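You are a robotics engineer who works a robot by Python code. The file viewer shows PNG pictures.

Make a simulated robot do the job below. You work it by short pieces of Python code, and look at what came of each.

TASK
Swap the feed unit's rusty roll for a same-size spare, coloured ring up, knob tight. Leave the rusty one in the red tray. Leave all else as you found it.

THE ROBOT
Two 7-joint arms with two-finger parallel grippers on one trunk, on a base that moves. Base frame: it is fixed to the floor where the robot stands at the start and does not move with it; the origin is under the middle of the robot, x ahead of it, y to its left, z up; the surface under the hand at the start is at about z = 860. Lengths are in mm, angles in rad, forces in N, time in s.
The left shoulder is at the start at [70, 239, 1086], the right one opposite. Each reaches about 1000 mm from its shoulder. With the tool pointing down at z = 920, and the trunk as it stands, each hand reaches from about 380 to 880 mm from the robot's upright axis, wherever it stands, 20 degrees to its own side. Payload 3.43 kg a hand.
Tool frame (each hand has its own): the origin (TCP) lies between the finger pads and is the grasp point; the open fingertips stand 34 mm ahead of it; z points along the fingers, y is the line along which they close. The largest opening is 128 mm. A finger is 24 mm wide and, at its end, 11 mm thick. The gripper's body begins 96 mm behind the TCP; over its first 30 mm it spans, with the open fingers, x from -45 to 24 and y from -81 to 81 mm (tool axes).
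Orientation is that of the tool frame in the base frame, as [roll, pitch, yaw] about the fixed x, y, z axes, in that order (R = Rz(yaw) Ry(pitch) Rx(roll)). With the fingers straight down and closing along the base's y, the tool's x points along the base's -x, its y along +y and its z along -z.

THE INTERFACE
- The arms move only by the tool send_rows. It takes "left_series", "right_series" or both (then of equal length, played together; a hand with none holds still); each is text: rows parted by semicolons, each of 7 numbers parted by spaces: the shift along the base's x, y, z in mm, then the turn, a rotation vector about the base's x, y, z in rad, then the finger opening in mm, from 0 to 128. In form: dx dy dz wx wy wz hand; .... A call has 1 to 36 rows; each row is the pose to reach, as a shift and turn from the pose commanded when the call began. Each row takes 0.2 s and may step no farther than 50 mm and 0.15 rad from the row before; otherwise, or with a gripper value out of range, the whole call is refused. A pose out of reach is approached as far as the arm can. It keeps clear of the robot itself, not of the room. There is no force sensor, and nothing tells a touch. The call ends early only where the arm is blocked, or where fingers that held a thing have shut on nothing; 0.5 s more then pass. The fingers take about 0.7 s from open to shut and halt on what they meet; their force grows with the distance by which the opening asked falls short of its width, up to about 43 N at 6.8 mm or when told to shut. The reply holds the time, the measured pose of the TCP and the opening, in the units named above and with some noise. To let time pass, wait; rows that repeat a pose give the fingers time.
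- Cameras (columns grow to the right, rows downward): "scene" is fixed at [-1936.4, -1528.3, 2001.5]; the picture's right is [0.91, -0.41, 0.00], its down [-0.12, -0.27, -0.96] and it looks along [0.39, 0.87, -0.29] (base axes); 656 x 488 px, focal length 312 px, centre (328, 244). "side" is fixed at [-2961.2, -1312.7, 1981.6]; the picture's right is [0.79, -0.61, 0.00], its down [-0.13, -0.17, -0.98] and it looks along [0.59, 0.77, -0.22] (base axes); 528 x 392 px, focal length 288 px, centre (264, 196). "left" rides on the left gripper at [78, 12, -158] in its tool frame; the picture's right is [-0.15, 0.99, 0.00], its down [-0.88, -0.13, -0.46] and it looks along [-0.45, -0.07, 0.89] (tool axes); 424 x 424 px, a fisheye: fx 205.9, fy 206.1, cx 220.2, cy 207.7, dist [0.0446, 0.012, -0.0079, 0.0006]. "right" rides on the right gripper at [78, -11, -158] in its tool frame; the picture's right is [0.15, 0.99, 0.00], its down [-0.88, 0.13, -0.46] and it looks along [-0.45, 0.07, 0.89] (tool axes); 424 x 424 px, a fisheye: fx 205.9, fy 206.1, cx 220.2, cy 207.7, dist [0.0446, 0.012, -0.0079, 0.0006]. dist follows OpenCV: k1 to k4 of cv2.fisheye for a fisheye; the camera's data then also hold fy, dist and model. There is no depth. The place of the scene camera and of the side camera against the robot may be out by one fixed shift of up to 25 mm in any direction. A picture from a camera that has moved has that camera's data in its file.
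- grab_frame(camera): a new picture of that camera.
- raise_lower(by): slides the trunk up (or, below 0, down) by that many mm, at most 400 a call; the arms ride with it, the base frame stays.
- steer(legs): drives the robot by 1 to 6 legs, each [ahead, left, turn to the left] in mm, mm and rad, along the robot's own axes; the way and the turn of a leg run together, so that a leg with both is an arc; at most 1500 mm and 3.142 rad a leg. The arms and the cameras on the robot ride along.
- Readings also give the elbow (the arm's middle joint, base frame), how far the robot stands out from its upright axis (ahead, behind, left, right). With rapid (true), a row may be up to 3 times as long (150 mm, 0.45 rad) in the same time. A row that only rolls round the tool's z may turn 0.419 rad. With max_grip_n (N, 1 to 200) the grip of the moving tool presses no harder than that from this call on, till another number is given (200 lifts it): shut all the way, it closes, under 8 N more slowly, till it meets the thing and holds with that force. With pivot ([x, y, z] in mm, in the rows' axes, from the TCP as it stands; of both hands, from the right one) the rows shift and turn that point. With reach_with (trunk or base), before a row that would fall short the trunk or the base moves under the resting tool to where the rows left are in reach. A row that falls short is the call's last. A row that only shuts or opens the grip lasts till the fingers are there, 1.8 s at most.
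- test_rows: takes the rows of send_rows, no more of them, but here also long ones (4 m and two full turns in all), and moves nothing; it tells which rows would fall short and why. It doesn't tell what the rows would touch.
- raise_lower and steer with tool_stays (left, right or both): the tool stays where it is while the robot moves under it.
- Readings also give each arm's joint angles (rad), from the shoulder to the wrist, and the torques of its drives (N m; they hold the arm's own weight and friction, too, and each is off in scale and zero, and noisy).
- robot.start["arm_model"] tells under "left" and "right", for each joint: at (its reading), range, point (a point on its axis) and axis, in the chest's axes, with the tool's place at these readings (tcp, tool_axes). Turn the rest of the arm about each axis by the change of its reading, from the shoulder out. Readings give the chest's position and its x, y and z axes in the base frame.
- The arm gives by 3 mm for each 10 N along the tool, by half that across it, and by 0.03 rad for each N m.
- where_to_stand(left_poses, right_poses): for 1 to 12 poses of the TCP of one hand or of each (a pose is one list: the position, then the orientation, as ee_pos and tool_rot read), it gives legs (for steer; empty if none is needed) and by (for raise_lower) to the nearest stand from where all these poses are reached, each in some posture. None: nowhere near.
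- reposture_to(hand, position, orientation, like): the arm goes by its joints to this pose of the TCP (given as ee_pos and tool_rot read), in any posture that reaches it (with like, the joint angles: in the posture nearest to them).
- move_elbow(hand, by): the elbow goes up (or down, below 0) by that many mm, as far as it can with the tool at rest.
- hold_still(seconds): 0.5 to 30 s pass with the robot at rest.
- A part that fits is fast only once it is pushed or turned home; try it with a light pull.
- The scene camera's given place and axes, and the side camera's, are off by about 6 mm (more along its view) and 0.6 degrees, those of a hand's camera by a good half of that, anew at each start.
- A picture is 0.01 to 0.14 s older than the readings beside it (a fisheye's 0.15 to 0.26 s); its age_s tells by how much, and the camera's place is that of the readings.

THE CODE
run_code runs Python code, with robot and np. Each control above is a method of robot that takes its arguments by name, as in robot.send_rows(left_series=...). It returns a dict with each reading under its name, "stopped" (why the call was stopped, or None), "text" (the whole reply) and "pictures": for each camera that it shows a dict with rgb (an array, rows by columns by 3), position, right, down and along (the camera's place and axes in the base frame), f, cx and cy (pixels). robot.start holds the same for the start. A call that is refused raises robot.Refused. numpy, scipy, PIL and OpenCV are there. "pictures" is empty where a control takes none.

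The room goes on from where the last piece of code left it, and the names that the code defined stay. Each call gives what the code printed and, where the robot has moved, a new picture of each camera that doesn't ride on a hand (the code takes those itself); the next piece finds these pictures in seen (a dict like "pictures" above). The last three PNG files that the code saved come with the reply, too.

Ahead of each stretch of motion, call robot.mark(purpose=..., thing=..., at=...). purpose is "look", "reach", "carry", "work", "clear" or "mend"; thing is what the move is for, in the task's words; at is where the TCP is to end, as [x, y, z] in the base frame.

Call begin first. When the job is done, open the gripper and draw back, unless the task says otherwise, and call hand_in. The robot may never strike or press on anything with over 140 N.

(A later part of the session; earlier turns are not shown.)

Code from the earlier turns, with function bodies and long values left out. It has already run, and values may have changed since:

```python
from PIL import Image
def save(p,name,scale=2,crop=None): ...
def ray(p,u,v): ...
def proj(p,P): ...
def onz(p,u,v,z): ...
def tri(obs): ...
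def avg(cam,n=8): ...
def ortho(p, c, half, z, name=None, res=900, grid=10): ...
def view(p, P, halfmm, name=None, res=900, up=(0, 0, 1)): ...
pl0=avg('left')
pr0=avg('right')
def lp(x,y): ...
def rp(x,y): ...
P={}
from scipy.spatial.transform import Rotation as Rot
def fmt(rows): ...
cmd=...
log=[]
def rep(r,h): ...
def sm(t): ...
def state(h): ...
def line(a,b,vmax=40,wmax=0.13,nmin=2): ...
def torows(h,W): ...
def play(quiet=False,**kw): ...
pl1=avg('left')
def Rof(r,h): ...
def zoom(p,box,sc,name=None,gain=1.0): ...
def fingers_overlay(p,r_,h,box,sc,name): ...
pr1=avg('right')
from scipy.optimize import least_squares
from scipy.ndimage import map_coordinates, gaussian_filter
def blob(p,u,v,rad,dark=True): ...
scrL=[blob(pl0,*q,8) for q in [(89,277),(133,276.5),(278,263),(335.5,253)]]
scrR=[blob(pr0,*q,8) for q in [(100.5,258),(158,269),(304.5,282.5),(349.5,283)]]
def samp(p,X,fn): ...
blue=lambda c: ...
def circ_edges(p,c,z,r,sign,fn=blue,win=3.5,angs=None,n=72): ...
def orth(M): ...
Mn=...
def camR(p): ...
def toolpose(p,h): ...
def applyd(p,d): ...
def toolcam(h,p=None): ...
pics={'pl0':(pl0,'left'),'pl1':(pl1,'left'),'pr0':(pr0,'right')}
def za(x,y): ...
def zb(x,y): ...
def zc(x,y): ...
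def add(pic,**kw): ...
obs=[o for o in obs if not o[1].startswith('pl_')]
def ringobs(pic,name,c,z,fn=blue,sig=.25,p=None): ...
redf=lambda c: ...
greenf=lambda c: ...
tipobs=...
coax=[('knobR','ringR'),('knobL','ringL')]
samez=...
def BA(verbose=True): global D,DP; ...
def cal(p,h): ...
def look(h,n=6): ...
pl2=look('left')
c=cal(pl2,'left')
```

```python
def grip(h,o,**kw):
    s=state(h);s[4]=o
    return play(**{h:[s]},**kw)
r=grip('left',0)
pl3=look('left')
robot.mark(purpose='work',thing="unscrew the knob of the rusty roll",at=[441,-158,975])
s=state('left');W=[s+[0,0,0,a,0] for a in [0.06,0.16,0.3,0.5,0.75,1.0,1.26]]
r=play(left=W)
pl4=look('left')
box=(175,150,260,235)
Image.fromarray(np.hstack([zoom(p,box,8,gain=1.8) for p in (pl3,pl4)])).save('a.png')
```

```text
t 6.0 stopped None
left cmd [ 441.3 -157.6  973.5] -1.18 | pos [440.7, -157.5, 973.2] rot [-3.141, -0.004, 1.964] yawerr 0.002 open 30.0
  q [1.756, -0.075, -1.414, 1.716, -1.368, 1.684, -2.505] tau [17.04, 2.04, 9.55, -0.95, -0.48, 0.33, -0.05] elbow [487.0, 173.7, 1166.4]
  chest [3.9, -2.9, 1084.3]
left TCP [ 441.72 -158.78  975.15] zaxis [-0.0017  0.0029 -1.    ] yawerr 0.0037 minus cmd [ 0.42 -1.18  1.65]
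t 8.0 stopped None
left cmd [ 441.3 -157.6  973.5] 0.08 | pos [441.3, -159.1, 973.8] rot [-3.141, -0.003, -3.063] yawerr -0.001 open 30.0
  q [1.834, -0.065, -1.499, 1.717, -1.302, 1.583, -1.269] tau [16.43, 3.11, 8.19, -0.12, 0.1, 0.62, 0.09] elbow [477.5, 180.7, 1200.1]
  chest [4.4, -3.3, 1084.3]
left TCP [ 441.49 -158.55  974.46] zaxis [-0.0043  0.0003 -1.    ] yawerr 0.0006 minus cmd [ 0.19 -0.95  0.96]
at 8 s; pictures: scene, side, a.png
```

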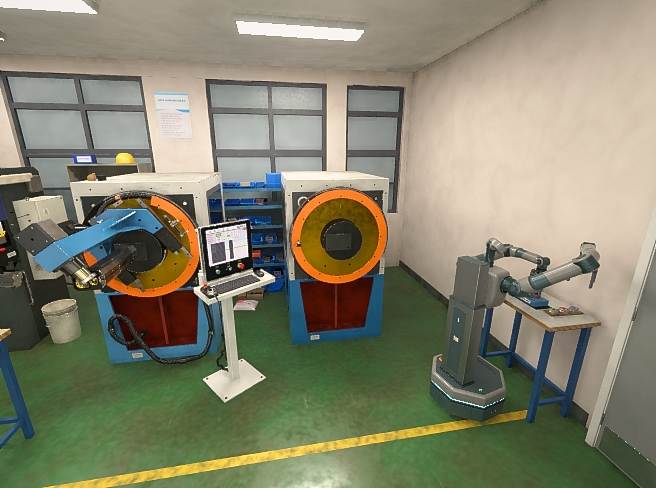

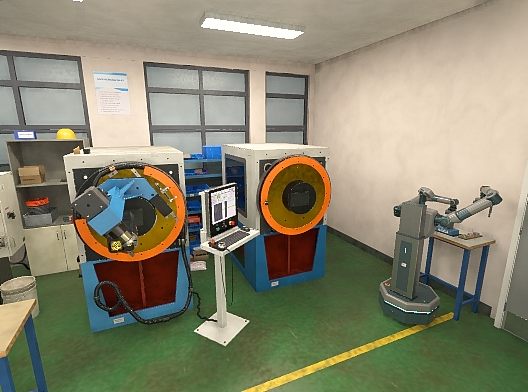

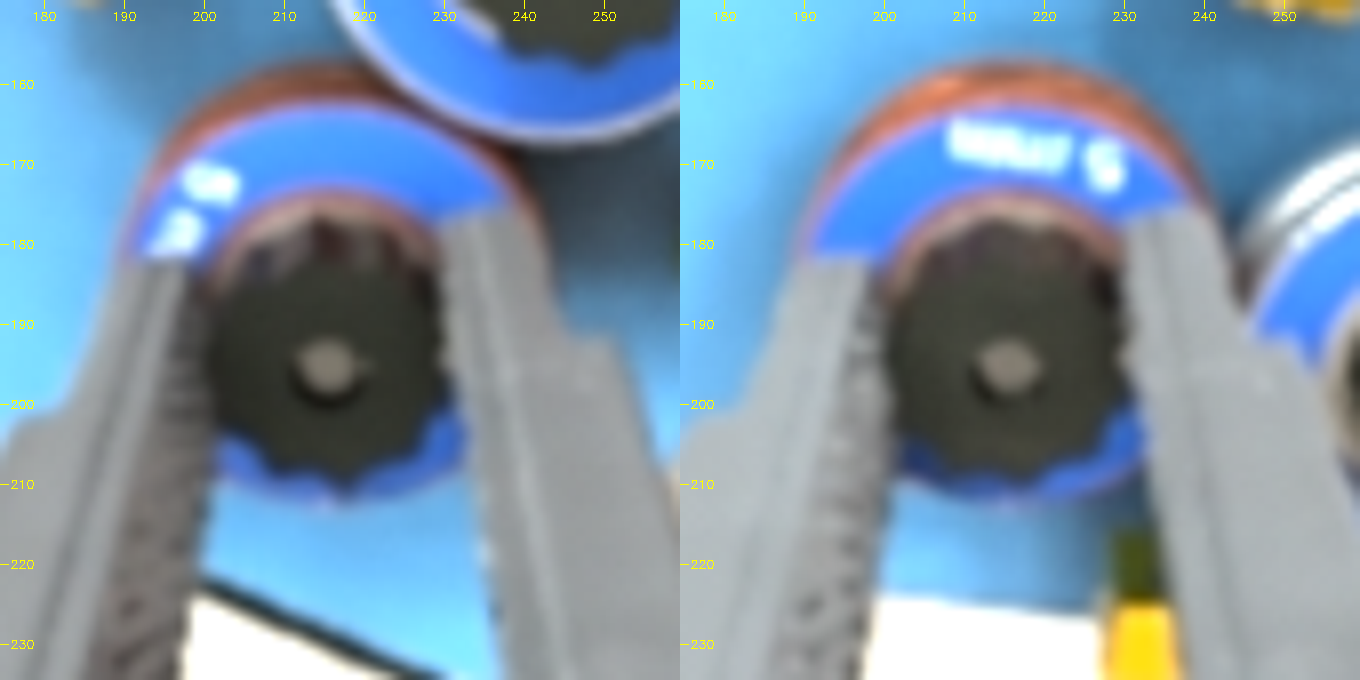

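```python
def turn(h,dyaw,dz=0,step=0.38,**kw):
    s=state(h);return play(**{h:line(s,s+[0,0,dz,dyaw,0],wmax=step)},**kw)
try:
    r=turn('left',3.77,1.5)
except robot.Refused as e:
    print('refused',e)
pl5=look('left')
Image.fromarray(np.hstack([zoom(p,box,8,gain=1.8) for p in (pl4,pl5)])).save('a.png')
save(pl4,'l.png',2.4)
pr2=avg('right');
Image.fromarray(np.hstack([view(cal(p,'right'),(441,-157,945),45,res=600) for p in (pr0,pr2)])).save('b.png')
```

```text
t 11.1 stopped None
left cmd [ 441.3 -157.6  975. ] 3.85 | pos [440.4, -158.3, 976.1] rot [3.139, 0.002, 0.71] yawerr 0.002 open 30.0
  q [2.285, -0.136, -1.967, 1.721, -0.852, 1.079, 2.234] tau [16.04, 7.82, 6.55, -3.6, 0.13, 0.7, 0.12] elbow [395.3, 151.3, 1350.5]
  chest [4.8, -3.4, 1084.1]
left TCP [ 440.23 -158.14  974.98] zaxis [ 0.0018 -0.0025 -1.    ] yawerr 0.0024 minus cmd [-1.07 -0.54 -0.02]
at 11 s; pictures: scene, side, a.png, l.png, b.png
```

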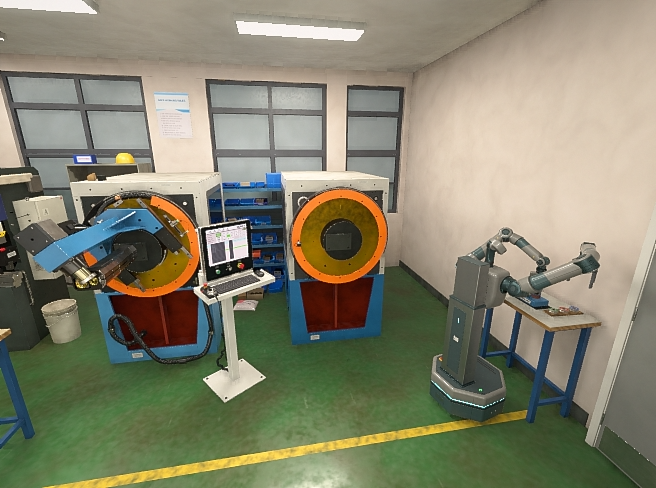

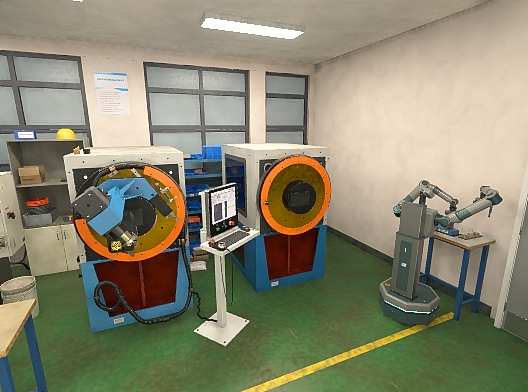

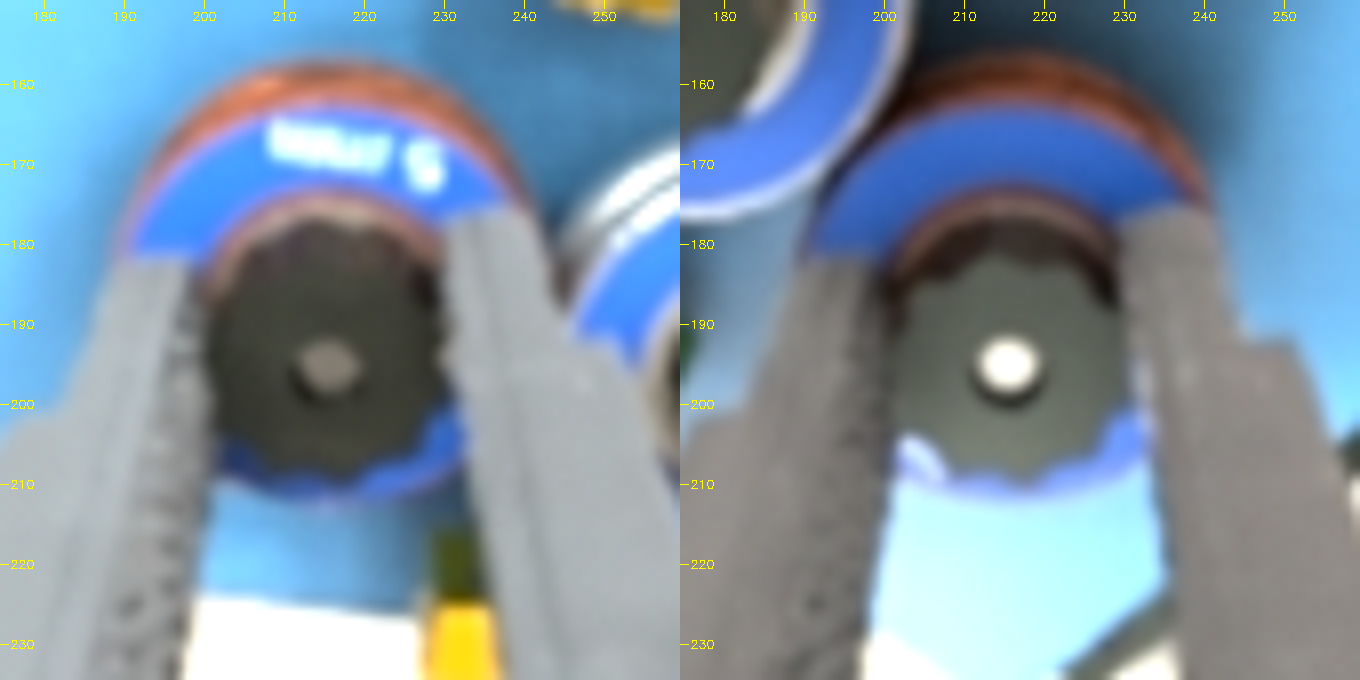

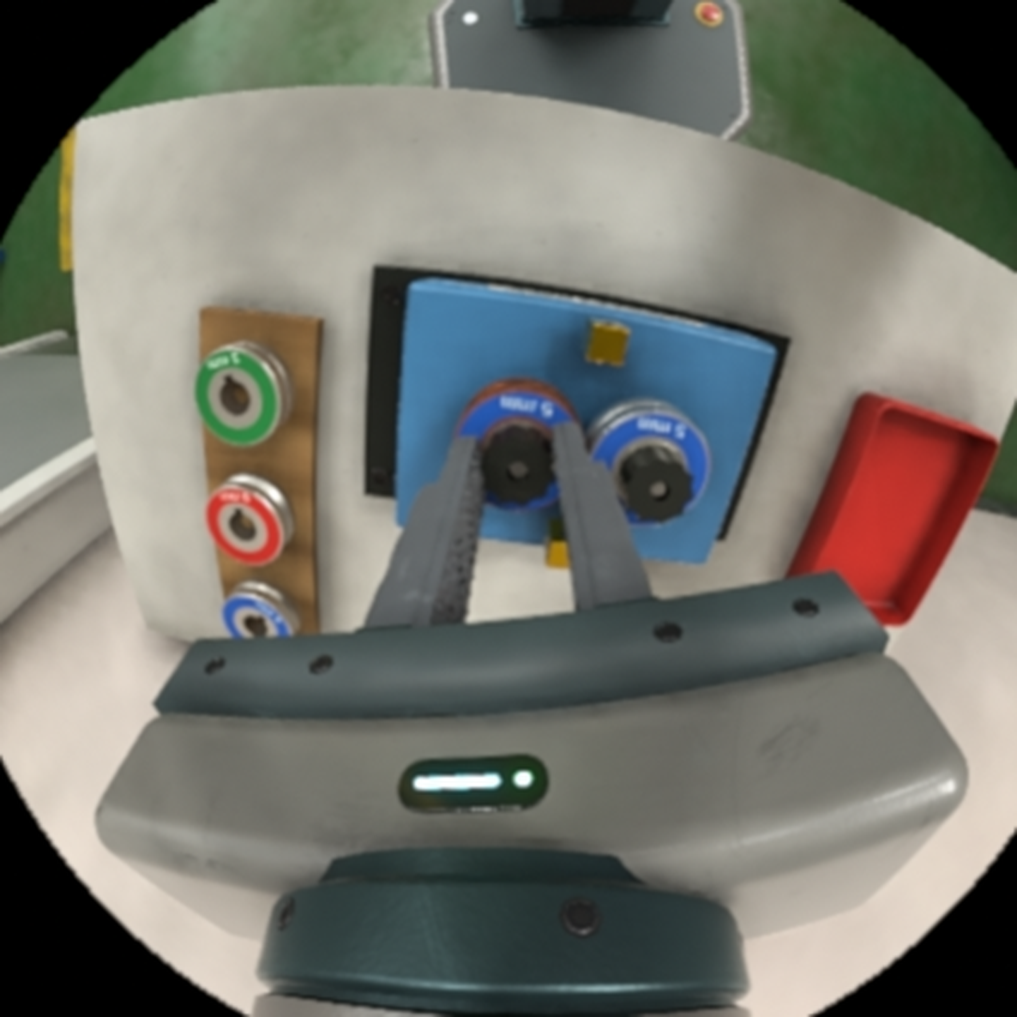

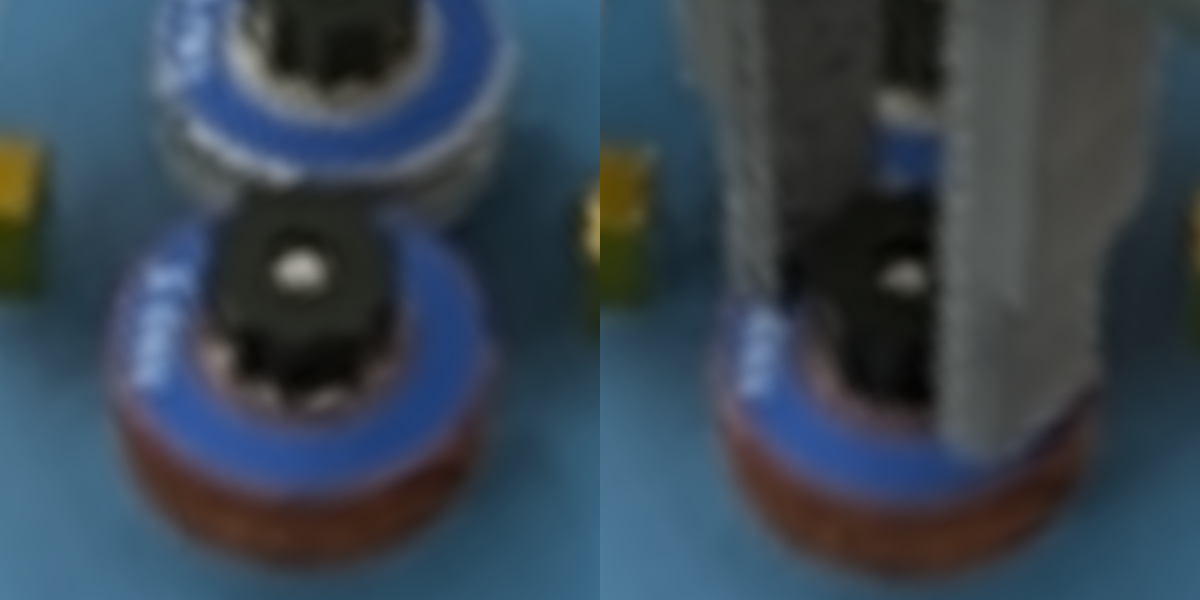

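```python
print([l for l in r['text'].split('\n') if 'allow' in l])
def fk(r,h):
    m=robot.start['arm_model'][h];q=np.array(r[h+'_joint angles'])-np.array(m['at'])
    pts=np.array(m['point'],float);ax=np.array(m['axis'],float);t=np.array(m['tcp'],float)
    for i in range(7):
        Rm=Rot.from_rotvec(ax[i]/np.linalg.norm(ax[i])*q[i]).as_matrix();o=pts[i].copy()
        pts[i+1:]=(pts[i+1:]-o)@Rm.T+o;ax[i+1:]=ax[i+1:]@Rm.T;t=Rm@(t-o)+o
    C=np.array(r['chest axes']).T;c=np.array(r['chest position'])
    pts=pts@C.T+c;ax=ax@C.T;t=C@t+c
    J=np.vstack([np.cross(ax,t-pts).T/1000,ax.T])
    return t,J
def dforce(r0,r1,h):
    t,J=fk(r1,h);dt=np.array(r1[h+'_joint torques'])-np.array(r0[h+'_joint torques'])
    w=1/np.array([.6,.6,.5,.5,.15,.15,.08])
    F=np.linalg.lstsq(J.T*w[:,None],dt*w,rcond=None)[0]
    print('fk',t.round(1),'dfk',(t-fk(r0,h)[0]).round(1),'force by arm',F.round(2));return F
r0=r
r=turn('left',0.63,4.0,step=0.14)
pl6=look('left');dforce(r0,r,'left')
pr3=avg('right');
Image.fromarray(np.hstack([zoom(p,box,8,gain=1.8) for p in (pl5,pl6)])).save('a.png')
Image.fromarray(np.hstack([view(cal(p,'right'),(441,-157,945),45,res=600) for p in (pr2,pr3)])).save('b.png')
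for x in log: print(fk(x,'left')[0].round(1),x['left_ee_pos'])
```

```text
["left joints allow a turn about the tool's z of: [5.411, -1.047]"]
t 12.8 stopped None
left cmd [ 441.3 -157.6  979. ] 4.48 | pos [440.2, -158.2, 976.3] rot [3.139, 0.002, 1.336] yawerr -0.002 open 30.0
  q [2.393, -0.187, -2.077, 1.723, -0.693, 0.979, 2.74] tau [17.92, 10.99, 7.88, -6.57, 0.04, 0.14, 0.13] elbow [360.7, 134.2, 1380.5]
  chest [4.1, -3.3, 1084.4]
left TCP [ 441.16 -158.21  974.47] zaxis [ 0.0005 -0.0012 -1.    ] yawerr -0.0014 minus cmd [-0.14 -0.61 -4.53]
fk [ 435.7 -158.1  976.8] dfk [-2.1  0.2  0.6] force by arm [ 3.36 -1.12  6.99 -0.3   0.64 -0.  ]
[ 436.5 -152.9 1014.1] [441.1, -153.3, 1013.4]
[ 437.2 -157.7  976.1] [440.8, -157.2, 973.2]
[ 436.7 -157.8  976.2] [440.7, -157.5, 973.2]
[ 436.6 -158.4  974.9] [441.3, -159.1, 973.8]
[ 437.8 -158.3  976.2] [440.4, -158.3, 976.1]
[ 435.7 -158.1  976.8] [440.2, -158.2, 976.3]
at 13 s; pictures: scene, side, a.png, b.png
```

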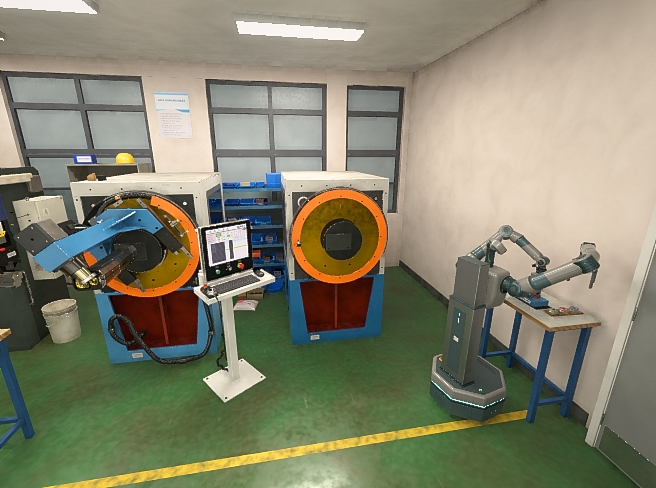

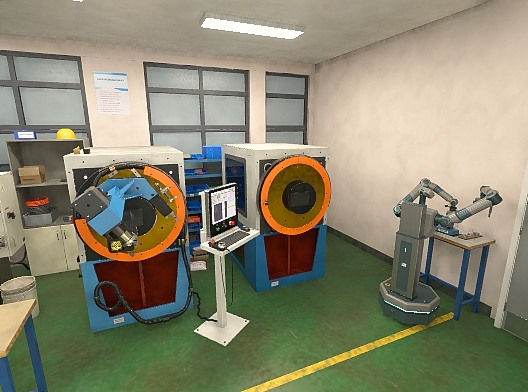

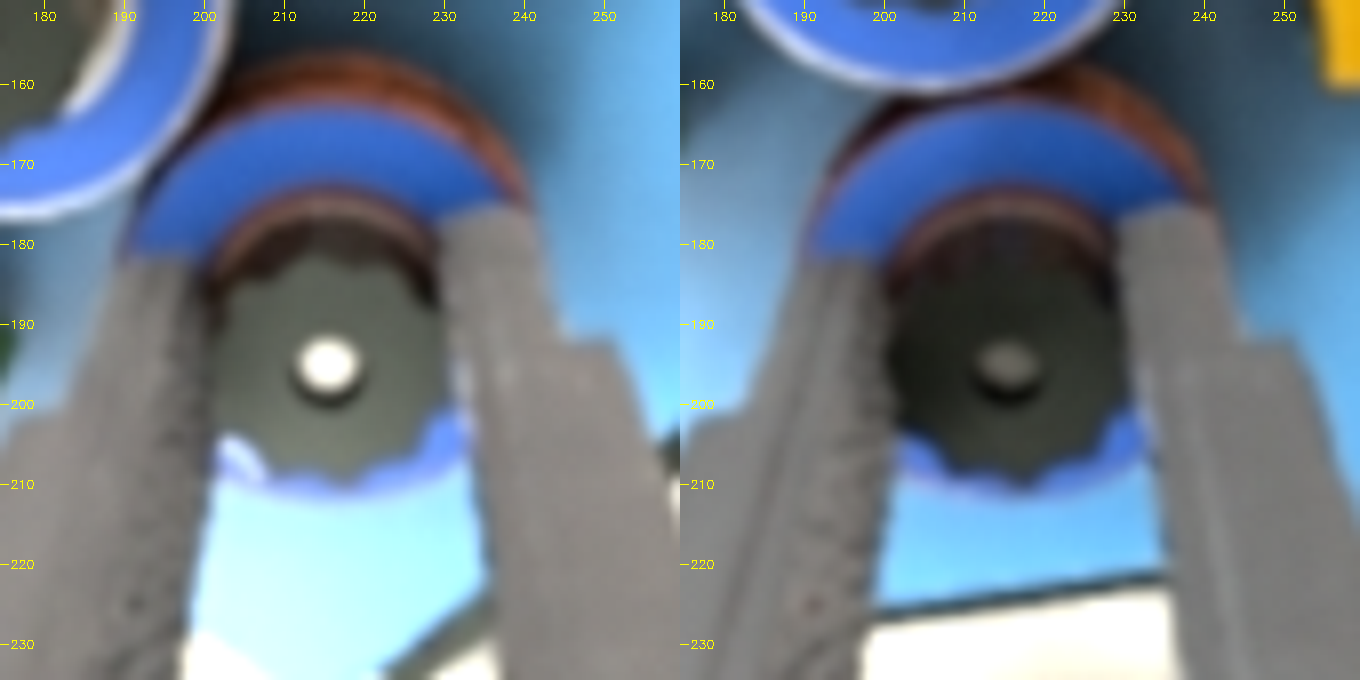

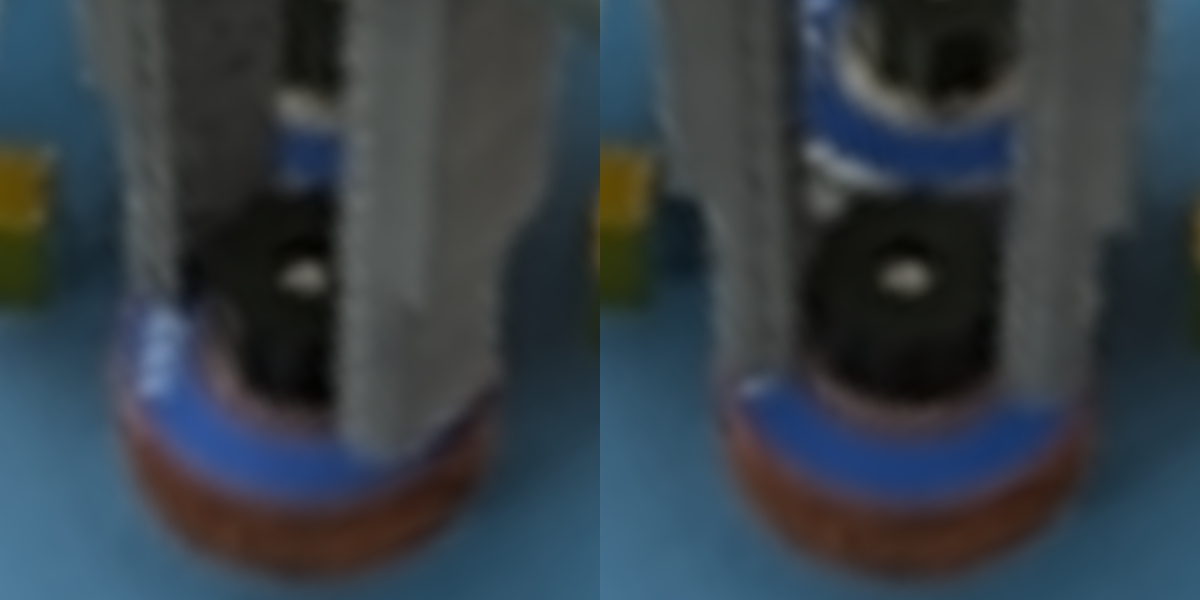

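```python
total=5.66
KX,KY=441.1,-157.9
def regrip(h,yaw,z,o=42,**kw):
    s=state(h);a=np.array([KX,KY,z,s[3],o])
    W=[a,a]+list(line(a,[KX,KY,z,yaw,o],wmax=0.41))
    r=play(**{h:W},quiet=True)
    if r['stopped'] or 'short' in r['text']: print(r['text']);raise RuntimeError
    return grip(h,0,**kw)
r0=regrip('left',-1.175,975.0)
pl7=look('left')
r=turn('left',5.655,4.5,step=0.38);total+=5.655
pl8=look('left');dforce(r0,r,'left')
pr4=avg('right');
Image.fromarray(np.hstack([zoom(p,box,8,gain=1.8) for p in (pl7,pl8)])).save('a.png')
Image.fromarray(np.hstack([view(cal(p,'right'),(441,-157,945),45,res=600) for p in (pr3,pr4)])).save('b.png')
```

```text
t 18.1 stopped None
left cmd [ 441.1 -157.9  975. ] -1.175 | pos [439.3, -159.4, 976.4] rot [-3.141, -0.003, 1.965] yawerr -0.002 open 29.6
  q [1.758, -0.077, -1.412, 1.716, -1.368, 1.684, -2.499] tau [16.37, -0.12, 9.86, 0.85, 0.3, -0.56, 0.04] elbow [487.6, 175.1, 1170.6]
  chest [3.9, -3.0, 1085.5]
left TCP [ 440.75 -159.08  975.52] zaxis [-0.0007  0.0022 -1.    ] yawerr -0.0003 minus cmd [-0.35 -1.18  0.52]
t 22.5 stopped None
left cmd [ 441.1 -157.9  979.5] 4.48 | pos [440.6, -159.0, 978.0] rot [-3.14, 0.004, 1.339] yawerr 0.001 open 29.6
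  q [2.379, -0.176, -2.061, 1.716, -0.712, 0.998, 2.756] tau [16.78, 10.44, 5.97, -6.51, -0.44, -0.28, 0.11] elbow [367.4, 135.1, 1375.5]
  chest [3.5, -1.8, 1085.9]
left TCP [ 440.76 -158.46  977.67] zaxis [-0.0022 -0.0029 -1.    ] yawerr 0.0015 minus cmd [-0.34 -0.56 -1.83]
fk [ 437.2 -156.7  981.6] dfk [1.3 2.1 3.1] force by arm [22.12  3.77 10.03 -0.54  4.49  0.02]
at 23 s; pictures: scene, side, a.png, b.png
```

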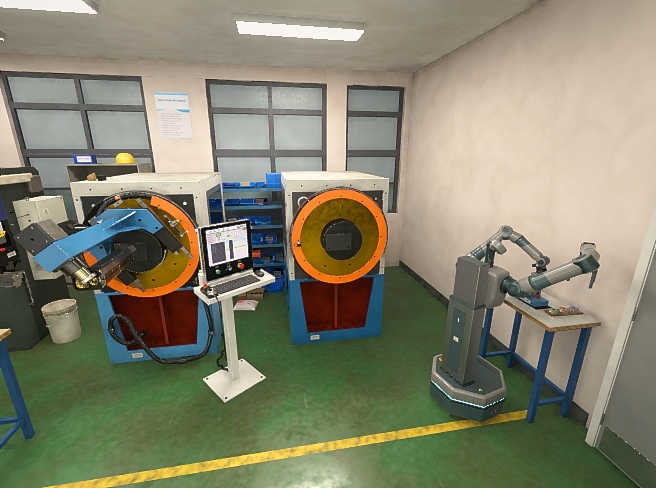

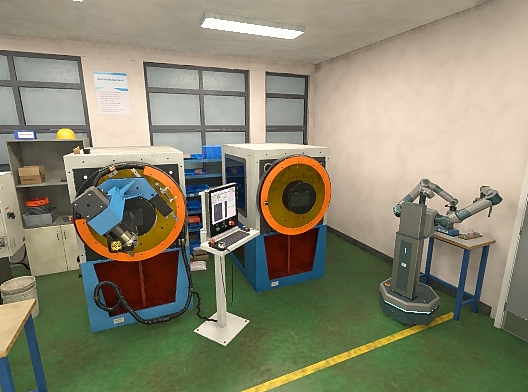

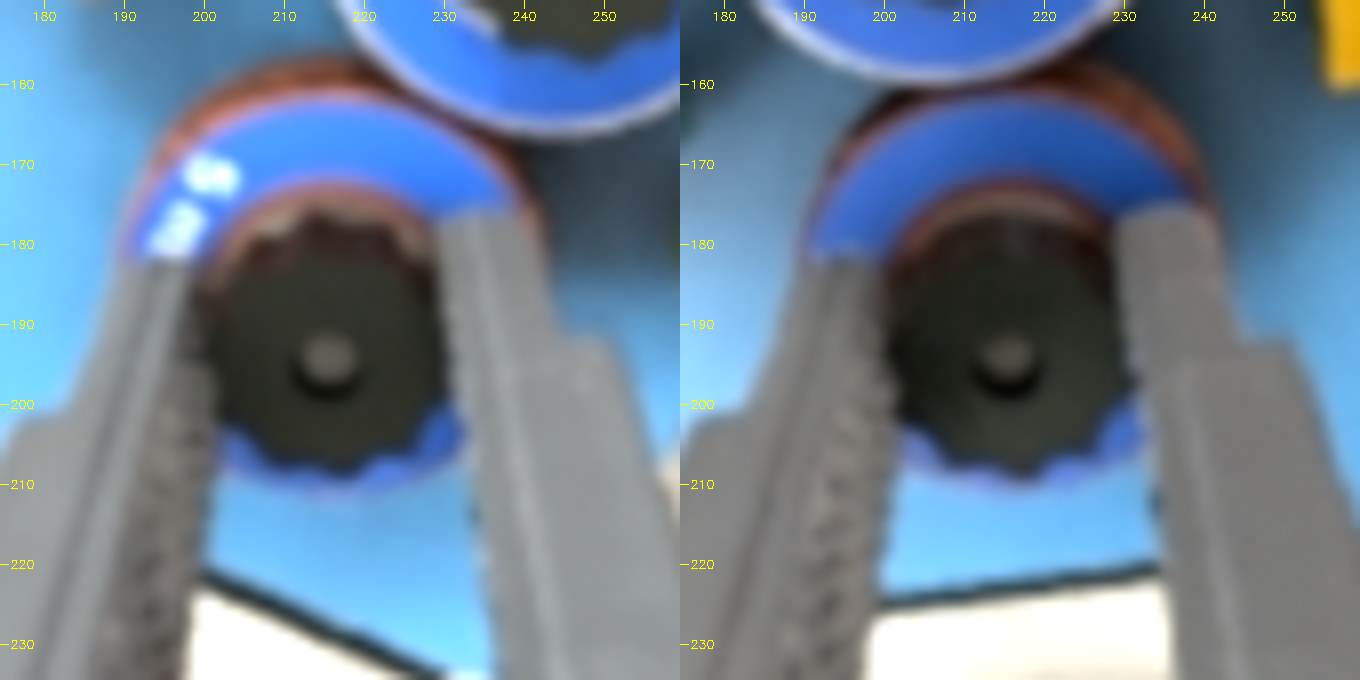

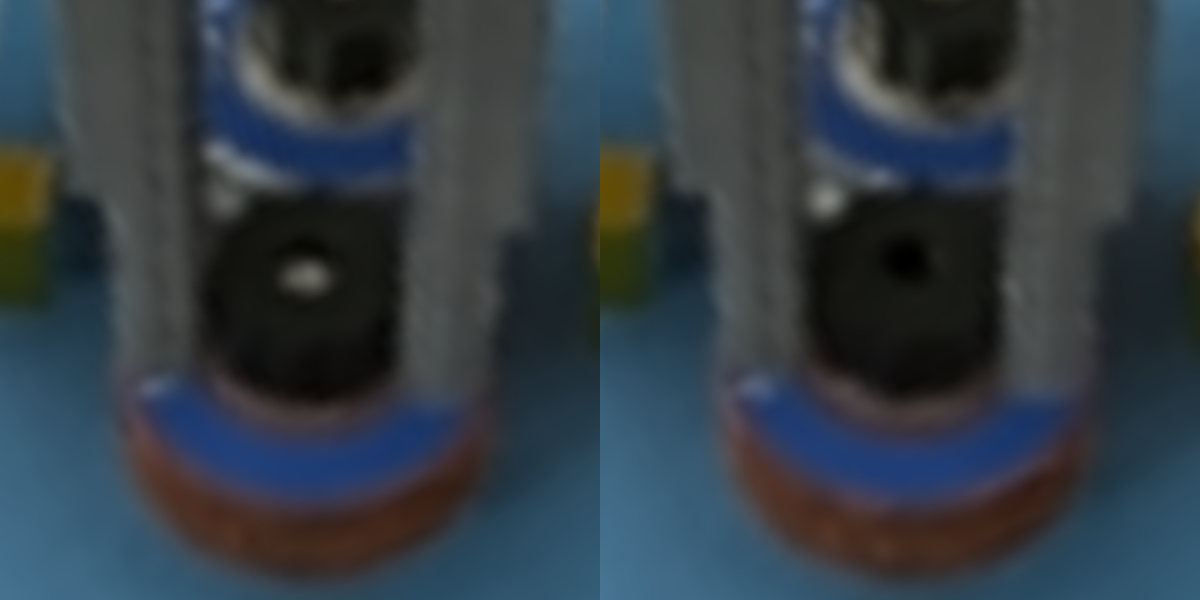

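```python
KX,KY=441.3,-157.7
r0=regrip('left',-1.175,976.0)
pl9=look('left')
r=turn('left',5.655,5.5,step=0.38);total+=5.655
pl10=look('left');dforce(r0,r,'left')
pr5=avg('right');
Image.fromarray(np.hstack([zoom(p,box,8,gain=1.8) for p in (pl9,pl10)])).save('a.png')
Image.fromarray(np.hstack([view(cal(p,'right'),(441,-157,945),45,res=600) for p in (pr4,pr5)])).save('b.png')
```

```text
t 27.8 stopped None
left cmd [ 441.3 -157.7  976. ] -1.175 | pos [440.4, -158.6, 977.6] rot [-3.138, -0.001, 1.962] yawerr -0.005 open 30.0
  q [1.747, -0.075, -1.4, 1.714, -1.372, 1.696, -2.503] tau [16.65, 1.92, 9.68, -1.16, -0.16, 0.03, -0.03] elbow [488.8, 177.9, 1163.8]
  chest [3.8, -2.7, 1084.4]
left TCP [ 440.6  -159.36  977.7 ] zaxis [-0.0054 -0.0013 -1.    ] yawerr -0.0018 minus cmd [-0.7  -1.66  1.7 ]
t 32.2 stopped None
left cmd [ 441.3 -157.7  981.5] 4.48 | pos [440.3, -158.8, 978.9] rot [-3.141, 0.001, 1.335] yawerr -0.003 open 29.5
  q [2.381, -0.178, -2.059, 1.717, -0.71, 1.002, 2.754] tau [17.35, 9.45, 8.16, -6.39, 0.41, -0.12, 0.14] elbow [367.0, 133.5, 1378.0]
  chest [4.5, -2.4, 1084.5]
left TCP [ 439.46 -157.84  977.67] zaxis [ 0.      0.0004 -1.    ] yawerr -0.0019 minus cmd [-1.84 -0.14 -3.83]
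fk [ 436.4 -157.2  980.2] dfk [-0.3  0.4  2.1] force by arm [13.65  1.87  9.37 -0.7   3.81  0.16]
at 32 s; pictures: scene, side, a.png, b.png
```

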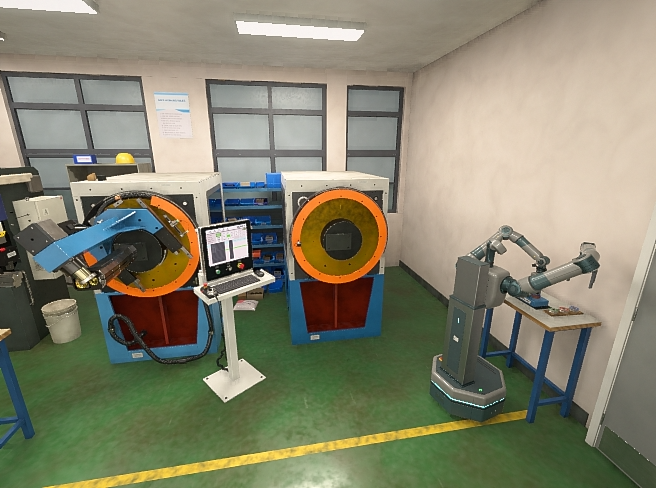

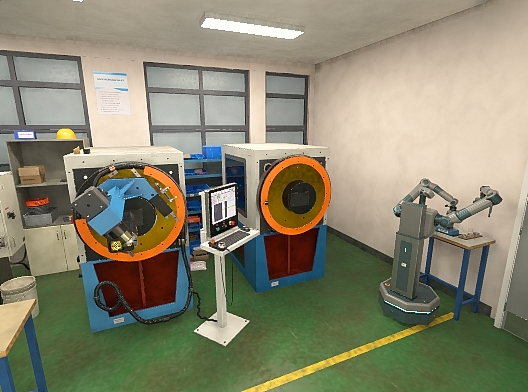

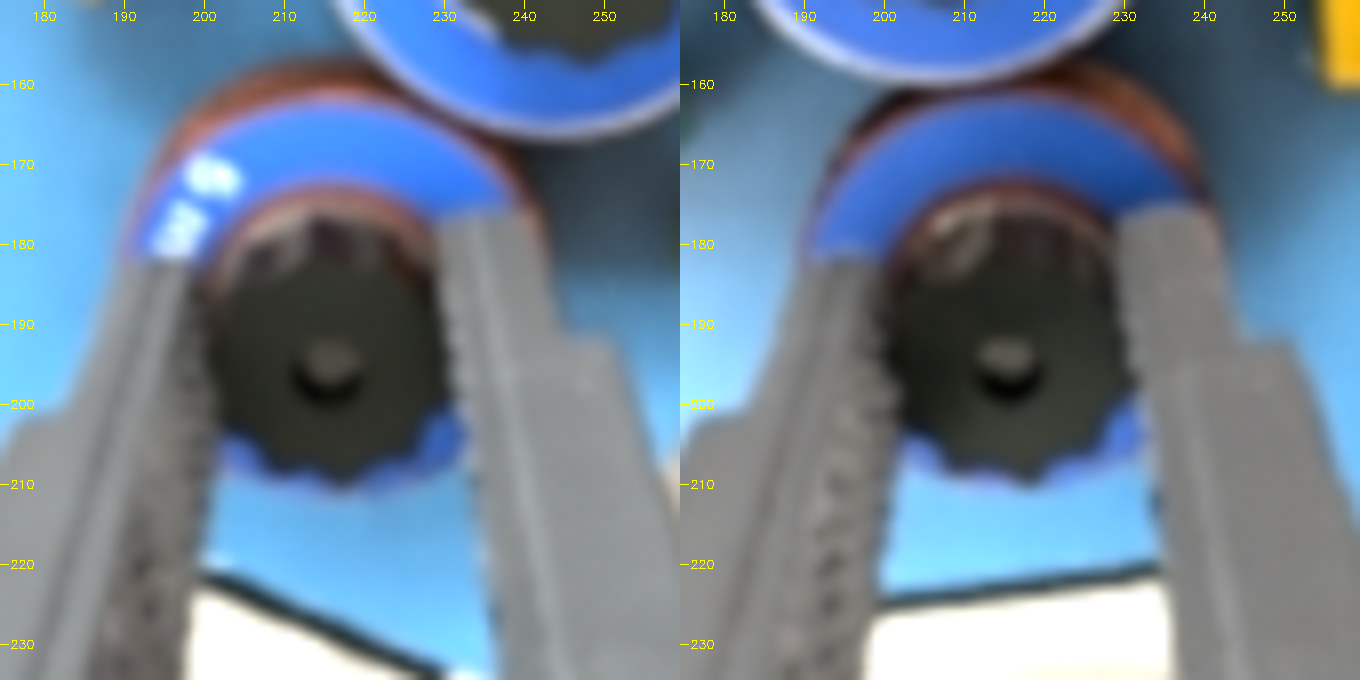

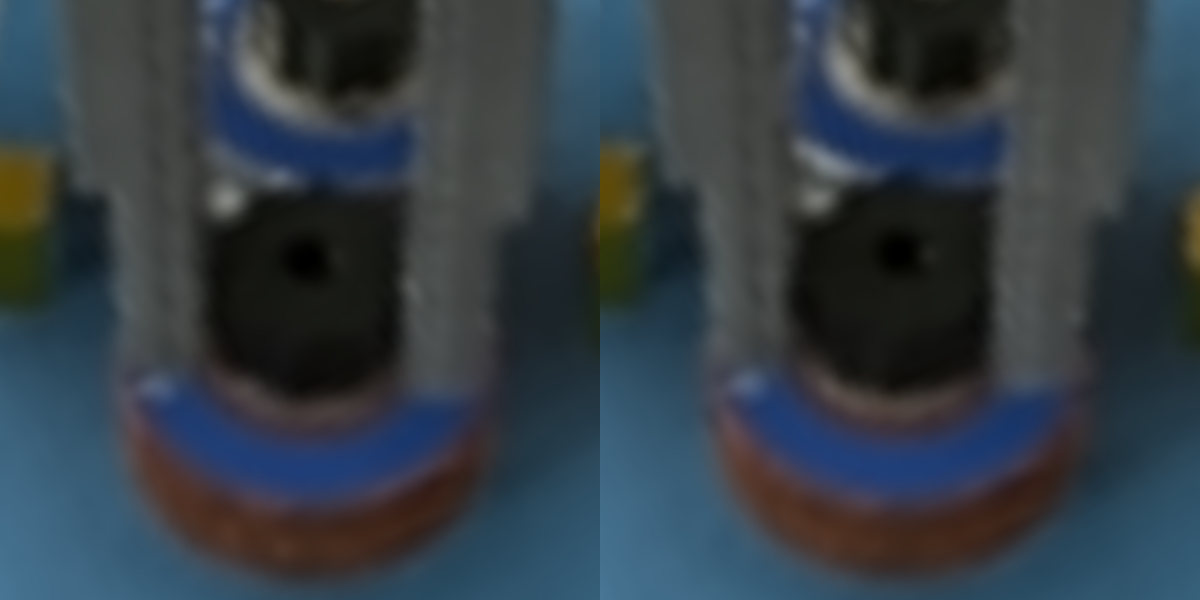

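```python
def zmeas(r,p,h): return (toolpose(p,h)[0]+np.array(r[h+'_ee_pos']))/2
def stroke_up(z):
    global total,pa,pb,r,r0
    r0=regrip('left',-1.175,z)
    pa=look('left')
    r=turn('left',5.655,5.5,step=0.38);total+=5.655
    pb=look('left')
    a=zmeas(r0,pa,'left');b=zmeas(r,pb,'left')
    print('turns',total/2/np.pi,'rise',b[2]-a[2],'lag',cmd['left']['p'][2]-b[2])
    rights.append(avg('right'))
    Image.fromarray(np.hstack([zoom(p,box,8,gain=1.8) for p in (pa,pb)])).save('a.png')
    Image.fromarray(np.hstack([view(cal(p,'right'),(441,-157,945),45,res=500) for p in rights[-3:]])).save('b.png')
rights=[pr3,pr4,pr5]
stroke_up(977.0)
```

```text
t 37.5 stopped None
left cmd [ 441.3 -157.7  977. ] -1.175 | pos [440.0, -158.5, 978.6] rot [-3.139, 0.001, 1.965] yawerr -0.002 open 29.9
  q [1.742, -0.077, -1.395, 1.714, -1.377, 1.703, -2.498] tau [16.3, 0.27, 10.4, -0.86, -0.21, -0.68, 0.03] elbow [483.5, 173.9, 1163.3]
  chest [3.9, -2.1, 1086.2]
left TCP [ 441.2  -158.14  978.26] zaxis [-0.0024 -0.0001 -1.    ] yawerr -0.0001 minus cmd [-0.1  -0.44  1.26]
t 41.8 stopped None
left cmd [ 441.3 -157.7  982.5] 4.48 | pos [440.4, -158.1, 979.6] rot [-3.14, 0.001, 1.34] yawerr 0.002 open 29.8
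  q [2.365, -0.171, -2.044, 1.714, -0.731, 1.018, 2.772] tau [17.9, 9.62, 9.42, -7.31, 0.19, -0.74, 0.09] elbow [374.5, 137.4, 1374.7]
  chest [4.1, -2.0, 1085.7]
left TCP [ 440.66 -156.93  978.99] zaxis [-0.0037  0.0003 -1.    ] yawerr 0.0008 minus cmd [-0.64  0.77 -3.51]
turns 3.6008805874541325 rise 0.8605570244807268 lag 3.2074937797083294
at 42 s; pictures: scene, side, a.png, b.png
```

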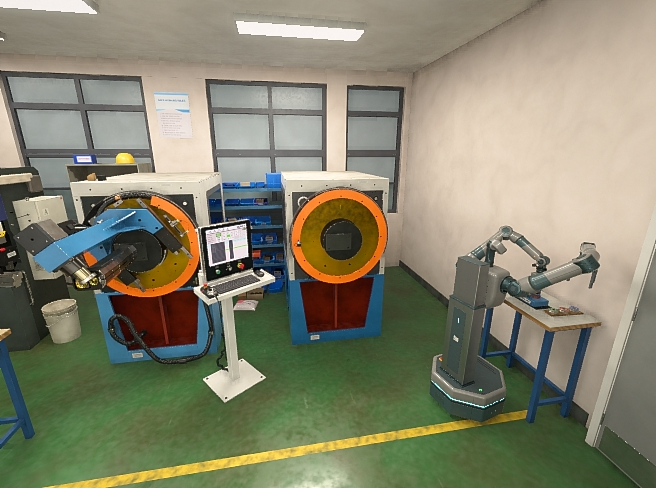

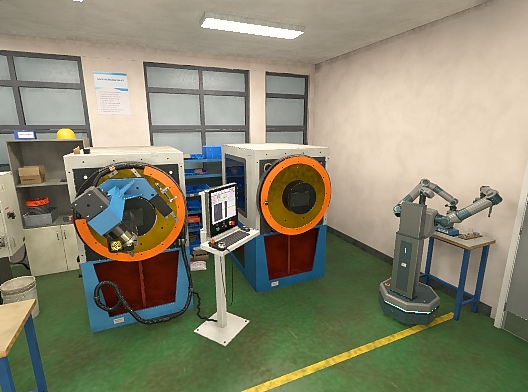

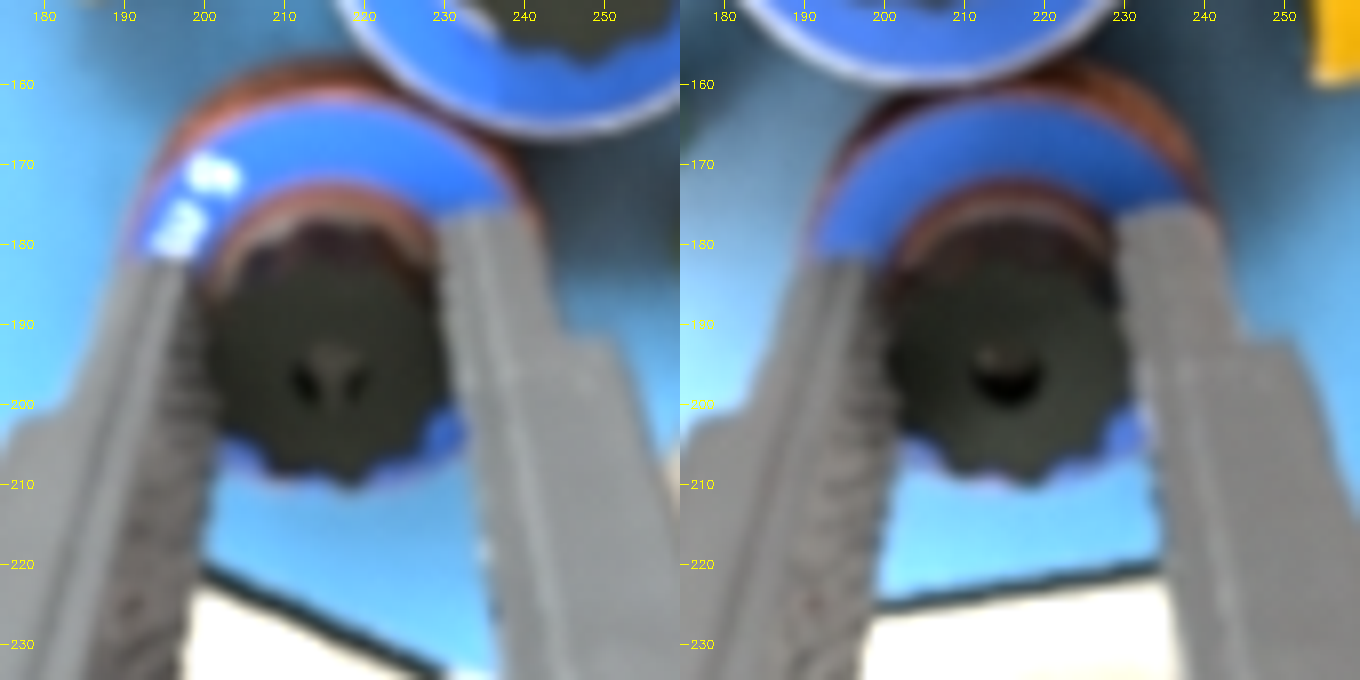

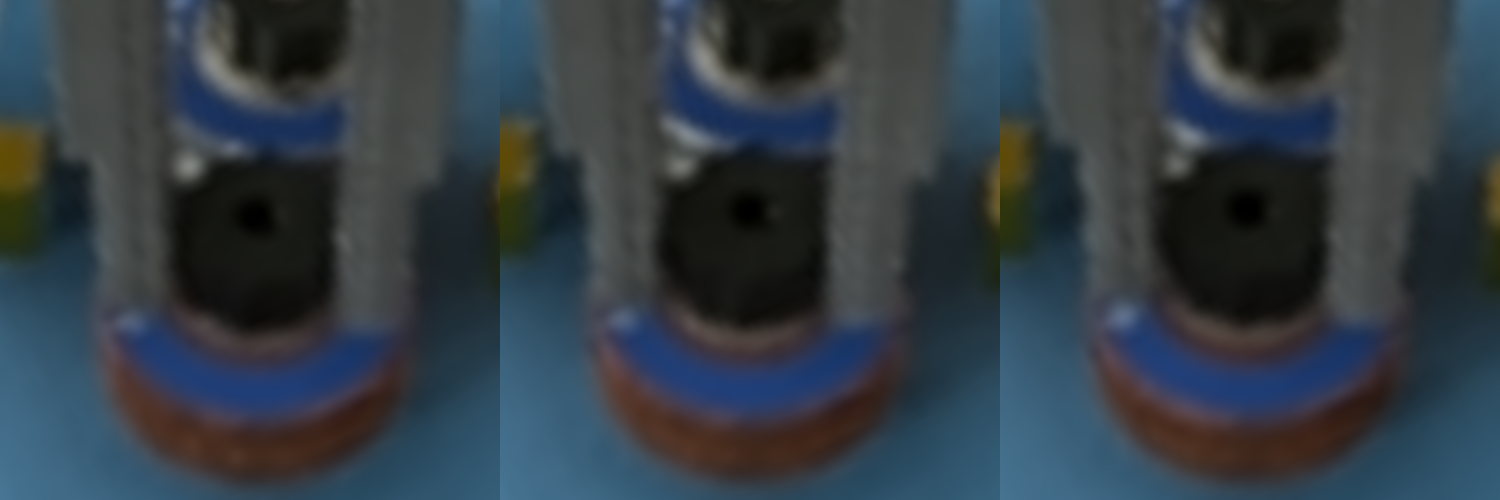

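```python
def knob_h(p):
    c=cal(p,'right')
    angs=np.radians(np.arange(-175,-50,3))
    # register on the rusty ring (near arc) with fixed radii
    o=circ_edges(c,(441.3,-157.6),935.6,26.8,-1,angs=angs);i=circ_edges(c,(441.3,-157.6),935.6,17.4,1,angs=angs[6:-6])
    Eo=np.array([onz(c,*uv,935.6) for uv in o[2]]);Ei=np.array([onz(c,*uv,935.6) for uv in i[2]])
    s=least_squares(lambda q:np.r_[np.hypot(*(Eo[:,:2]-q).T)-26.8,np.hypot(*(Ei[:,:2]-q).T)-17.4],[441,-157])
    g=np.asarray(c['rgb']).mean(2)
    zs=np.arange(950,975,.25);v=[samp(c,np.array([[*s.x,z]]),lambda c:c.mean(2))[0] for z in zs];z0=zs[np.argmin(v)]
    uv=blob(c,*proj(c,[*s.x,z0]),3.6)
    z=least_squares(lambda z:proj(c,[*s.x,z[0]])-uv,[z0]).x[0]
    return s.x.round(2),z0,round(z,2)
for p in rights: print(knob_h(p))
```

```text
(array([ 441.88, -159.53]), np.float64(961.5), np.float64(960.61))
(array([ 441.93, -159.59]), np.float64(958.75), np.float64(958.36))
(array([ 440.67, -159.08]), np.float64(960.25), np.float64(959.56))
(array([ 440.51, -159.05]), np.float64(961.25), np.float64(960.13))
at 42 s; pictures: none, as the robot has not moved
```

```python
z=978.0
for k in range(2):
    stroke_up(z);z+=1.0
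    print(knob_h(rights[-1]))
    lag=cmd['left']['p'][2]-zmeas(r,pb,'left')[2]
    if lag<1.5 or r['stopped']: break
```

```text
t 47.1 stopped None
left cmd [ 441.3 -157.7  978. ] -1.175 | pos [439.3, -158.0, 979.3] rot [3.14, 0.001, 1.965] yawerr -0.002 open 30.2
  q [1.742, -0.077, -1.388, 1.716, -1.381, 1.709, -2.496] tau [16.86, 2.31, 9.54, 0.12, 0.13, 0.48, 0.01] elbow [486.3, 174.0, 1163.7]
  chest [4.6, -3.1, 1085.3]
left TCP [ 441.16 -158.66  980.22] zaxis [ 0.0007 -0.0013 -1.    ] yawerr -0.0018 minus cmd [-0.14 -0.96  2.22]
t 51.4 stopped None
left cmd [ 441.3 -157.7  983.5] 4.48 | pos [440.8, -158.2, 984.9] rot [-3.139, 0.0, 1.339] yawerr 0.001 open 30.2
  q [2.372, -0.166, -2.04, 1.71, -0.724, 1.026, 2.765] tau [14.03, 7.26, 5.34, -3.78, 0.15, 0.46, 0.08] elbow [369.2, 142.5, 1375.1]
  chest [4.5, -3.2, 1085.4]
left TCP [ 440.65 -159.05  986.48] zaxis [-0.002  -0.0017 -1.    ] yawerr 0.001 minus cmd [-0.65 -1.35  2.98]
turns 4.500901790638801 rise 5.9321758672057285 lag -2.1898205658303596
(array([ 442.04, -158.18]), np.float64(966.25), np.float64(966.33))
at 51 s; pictures: scene, side, a.png, b.png
```

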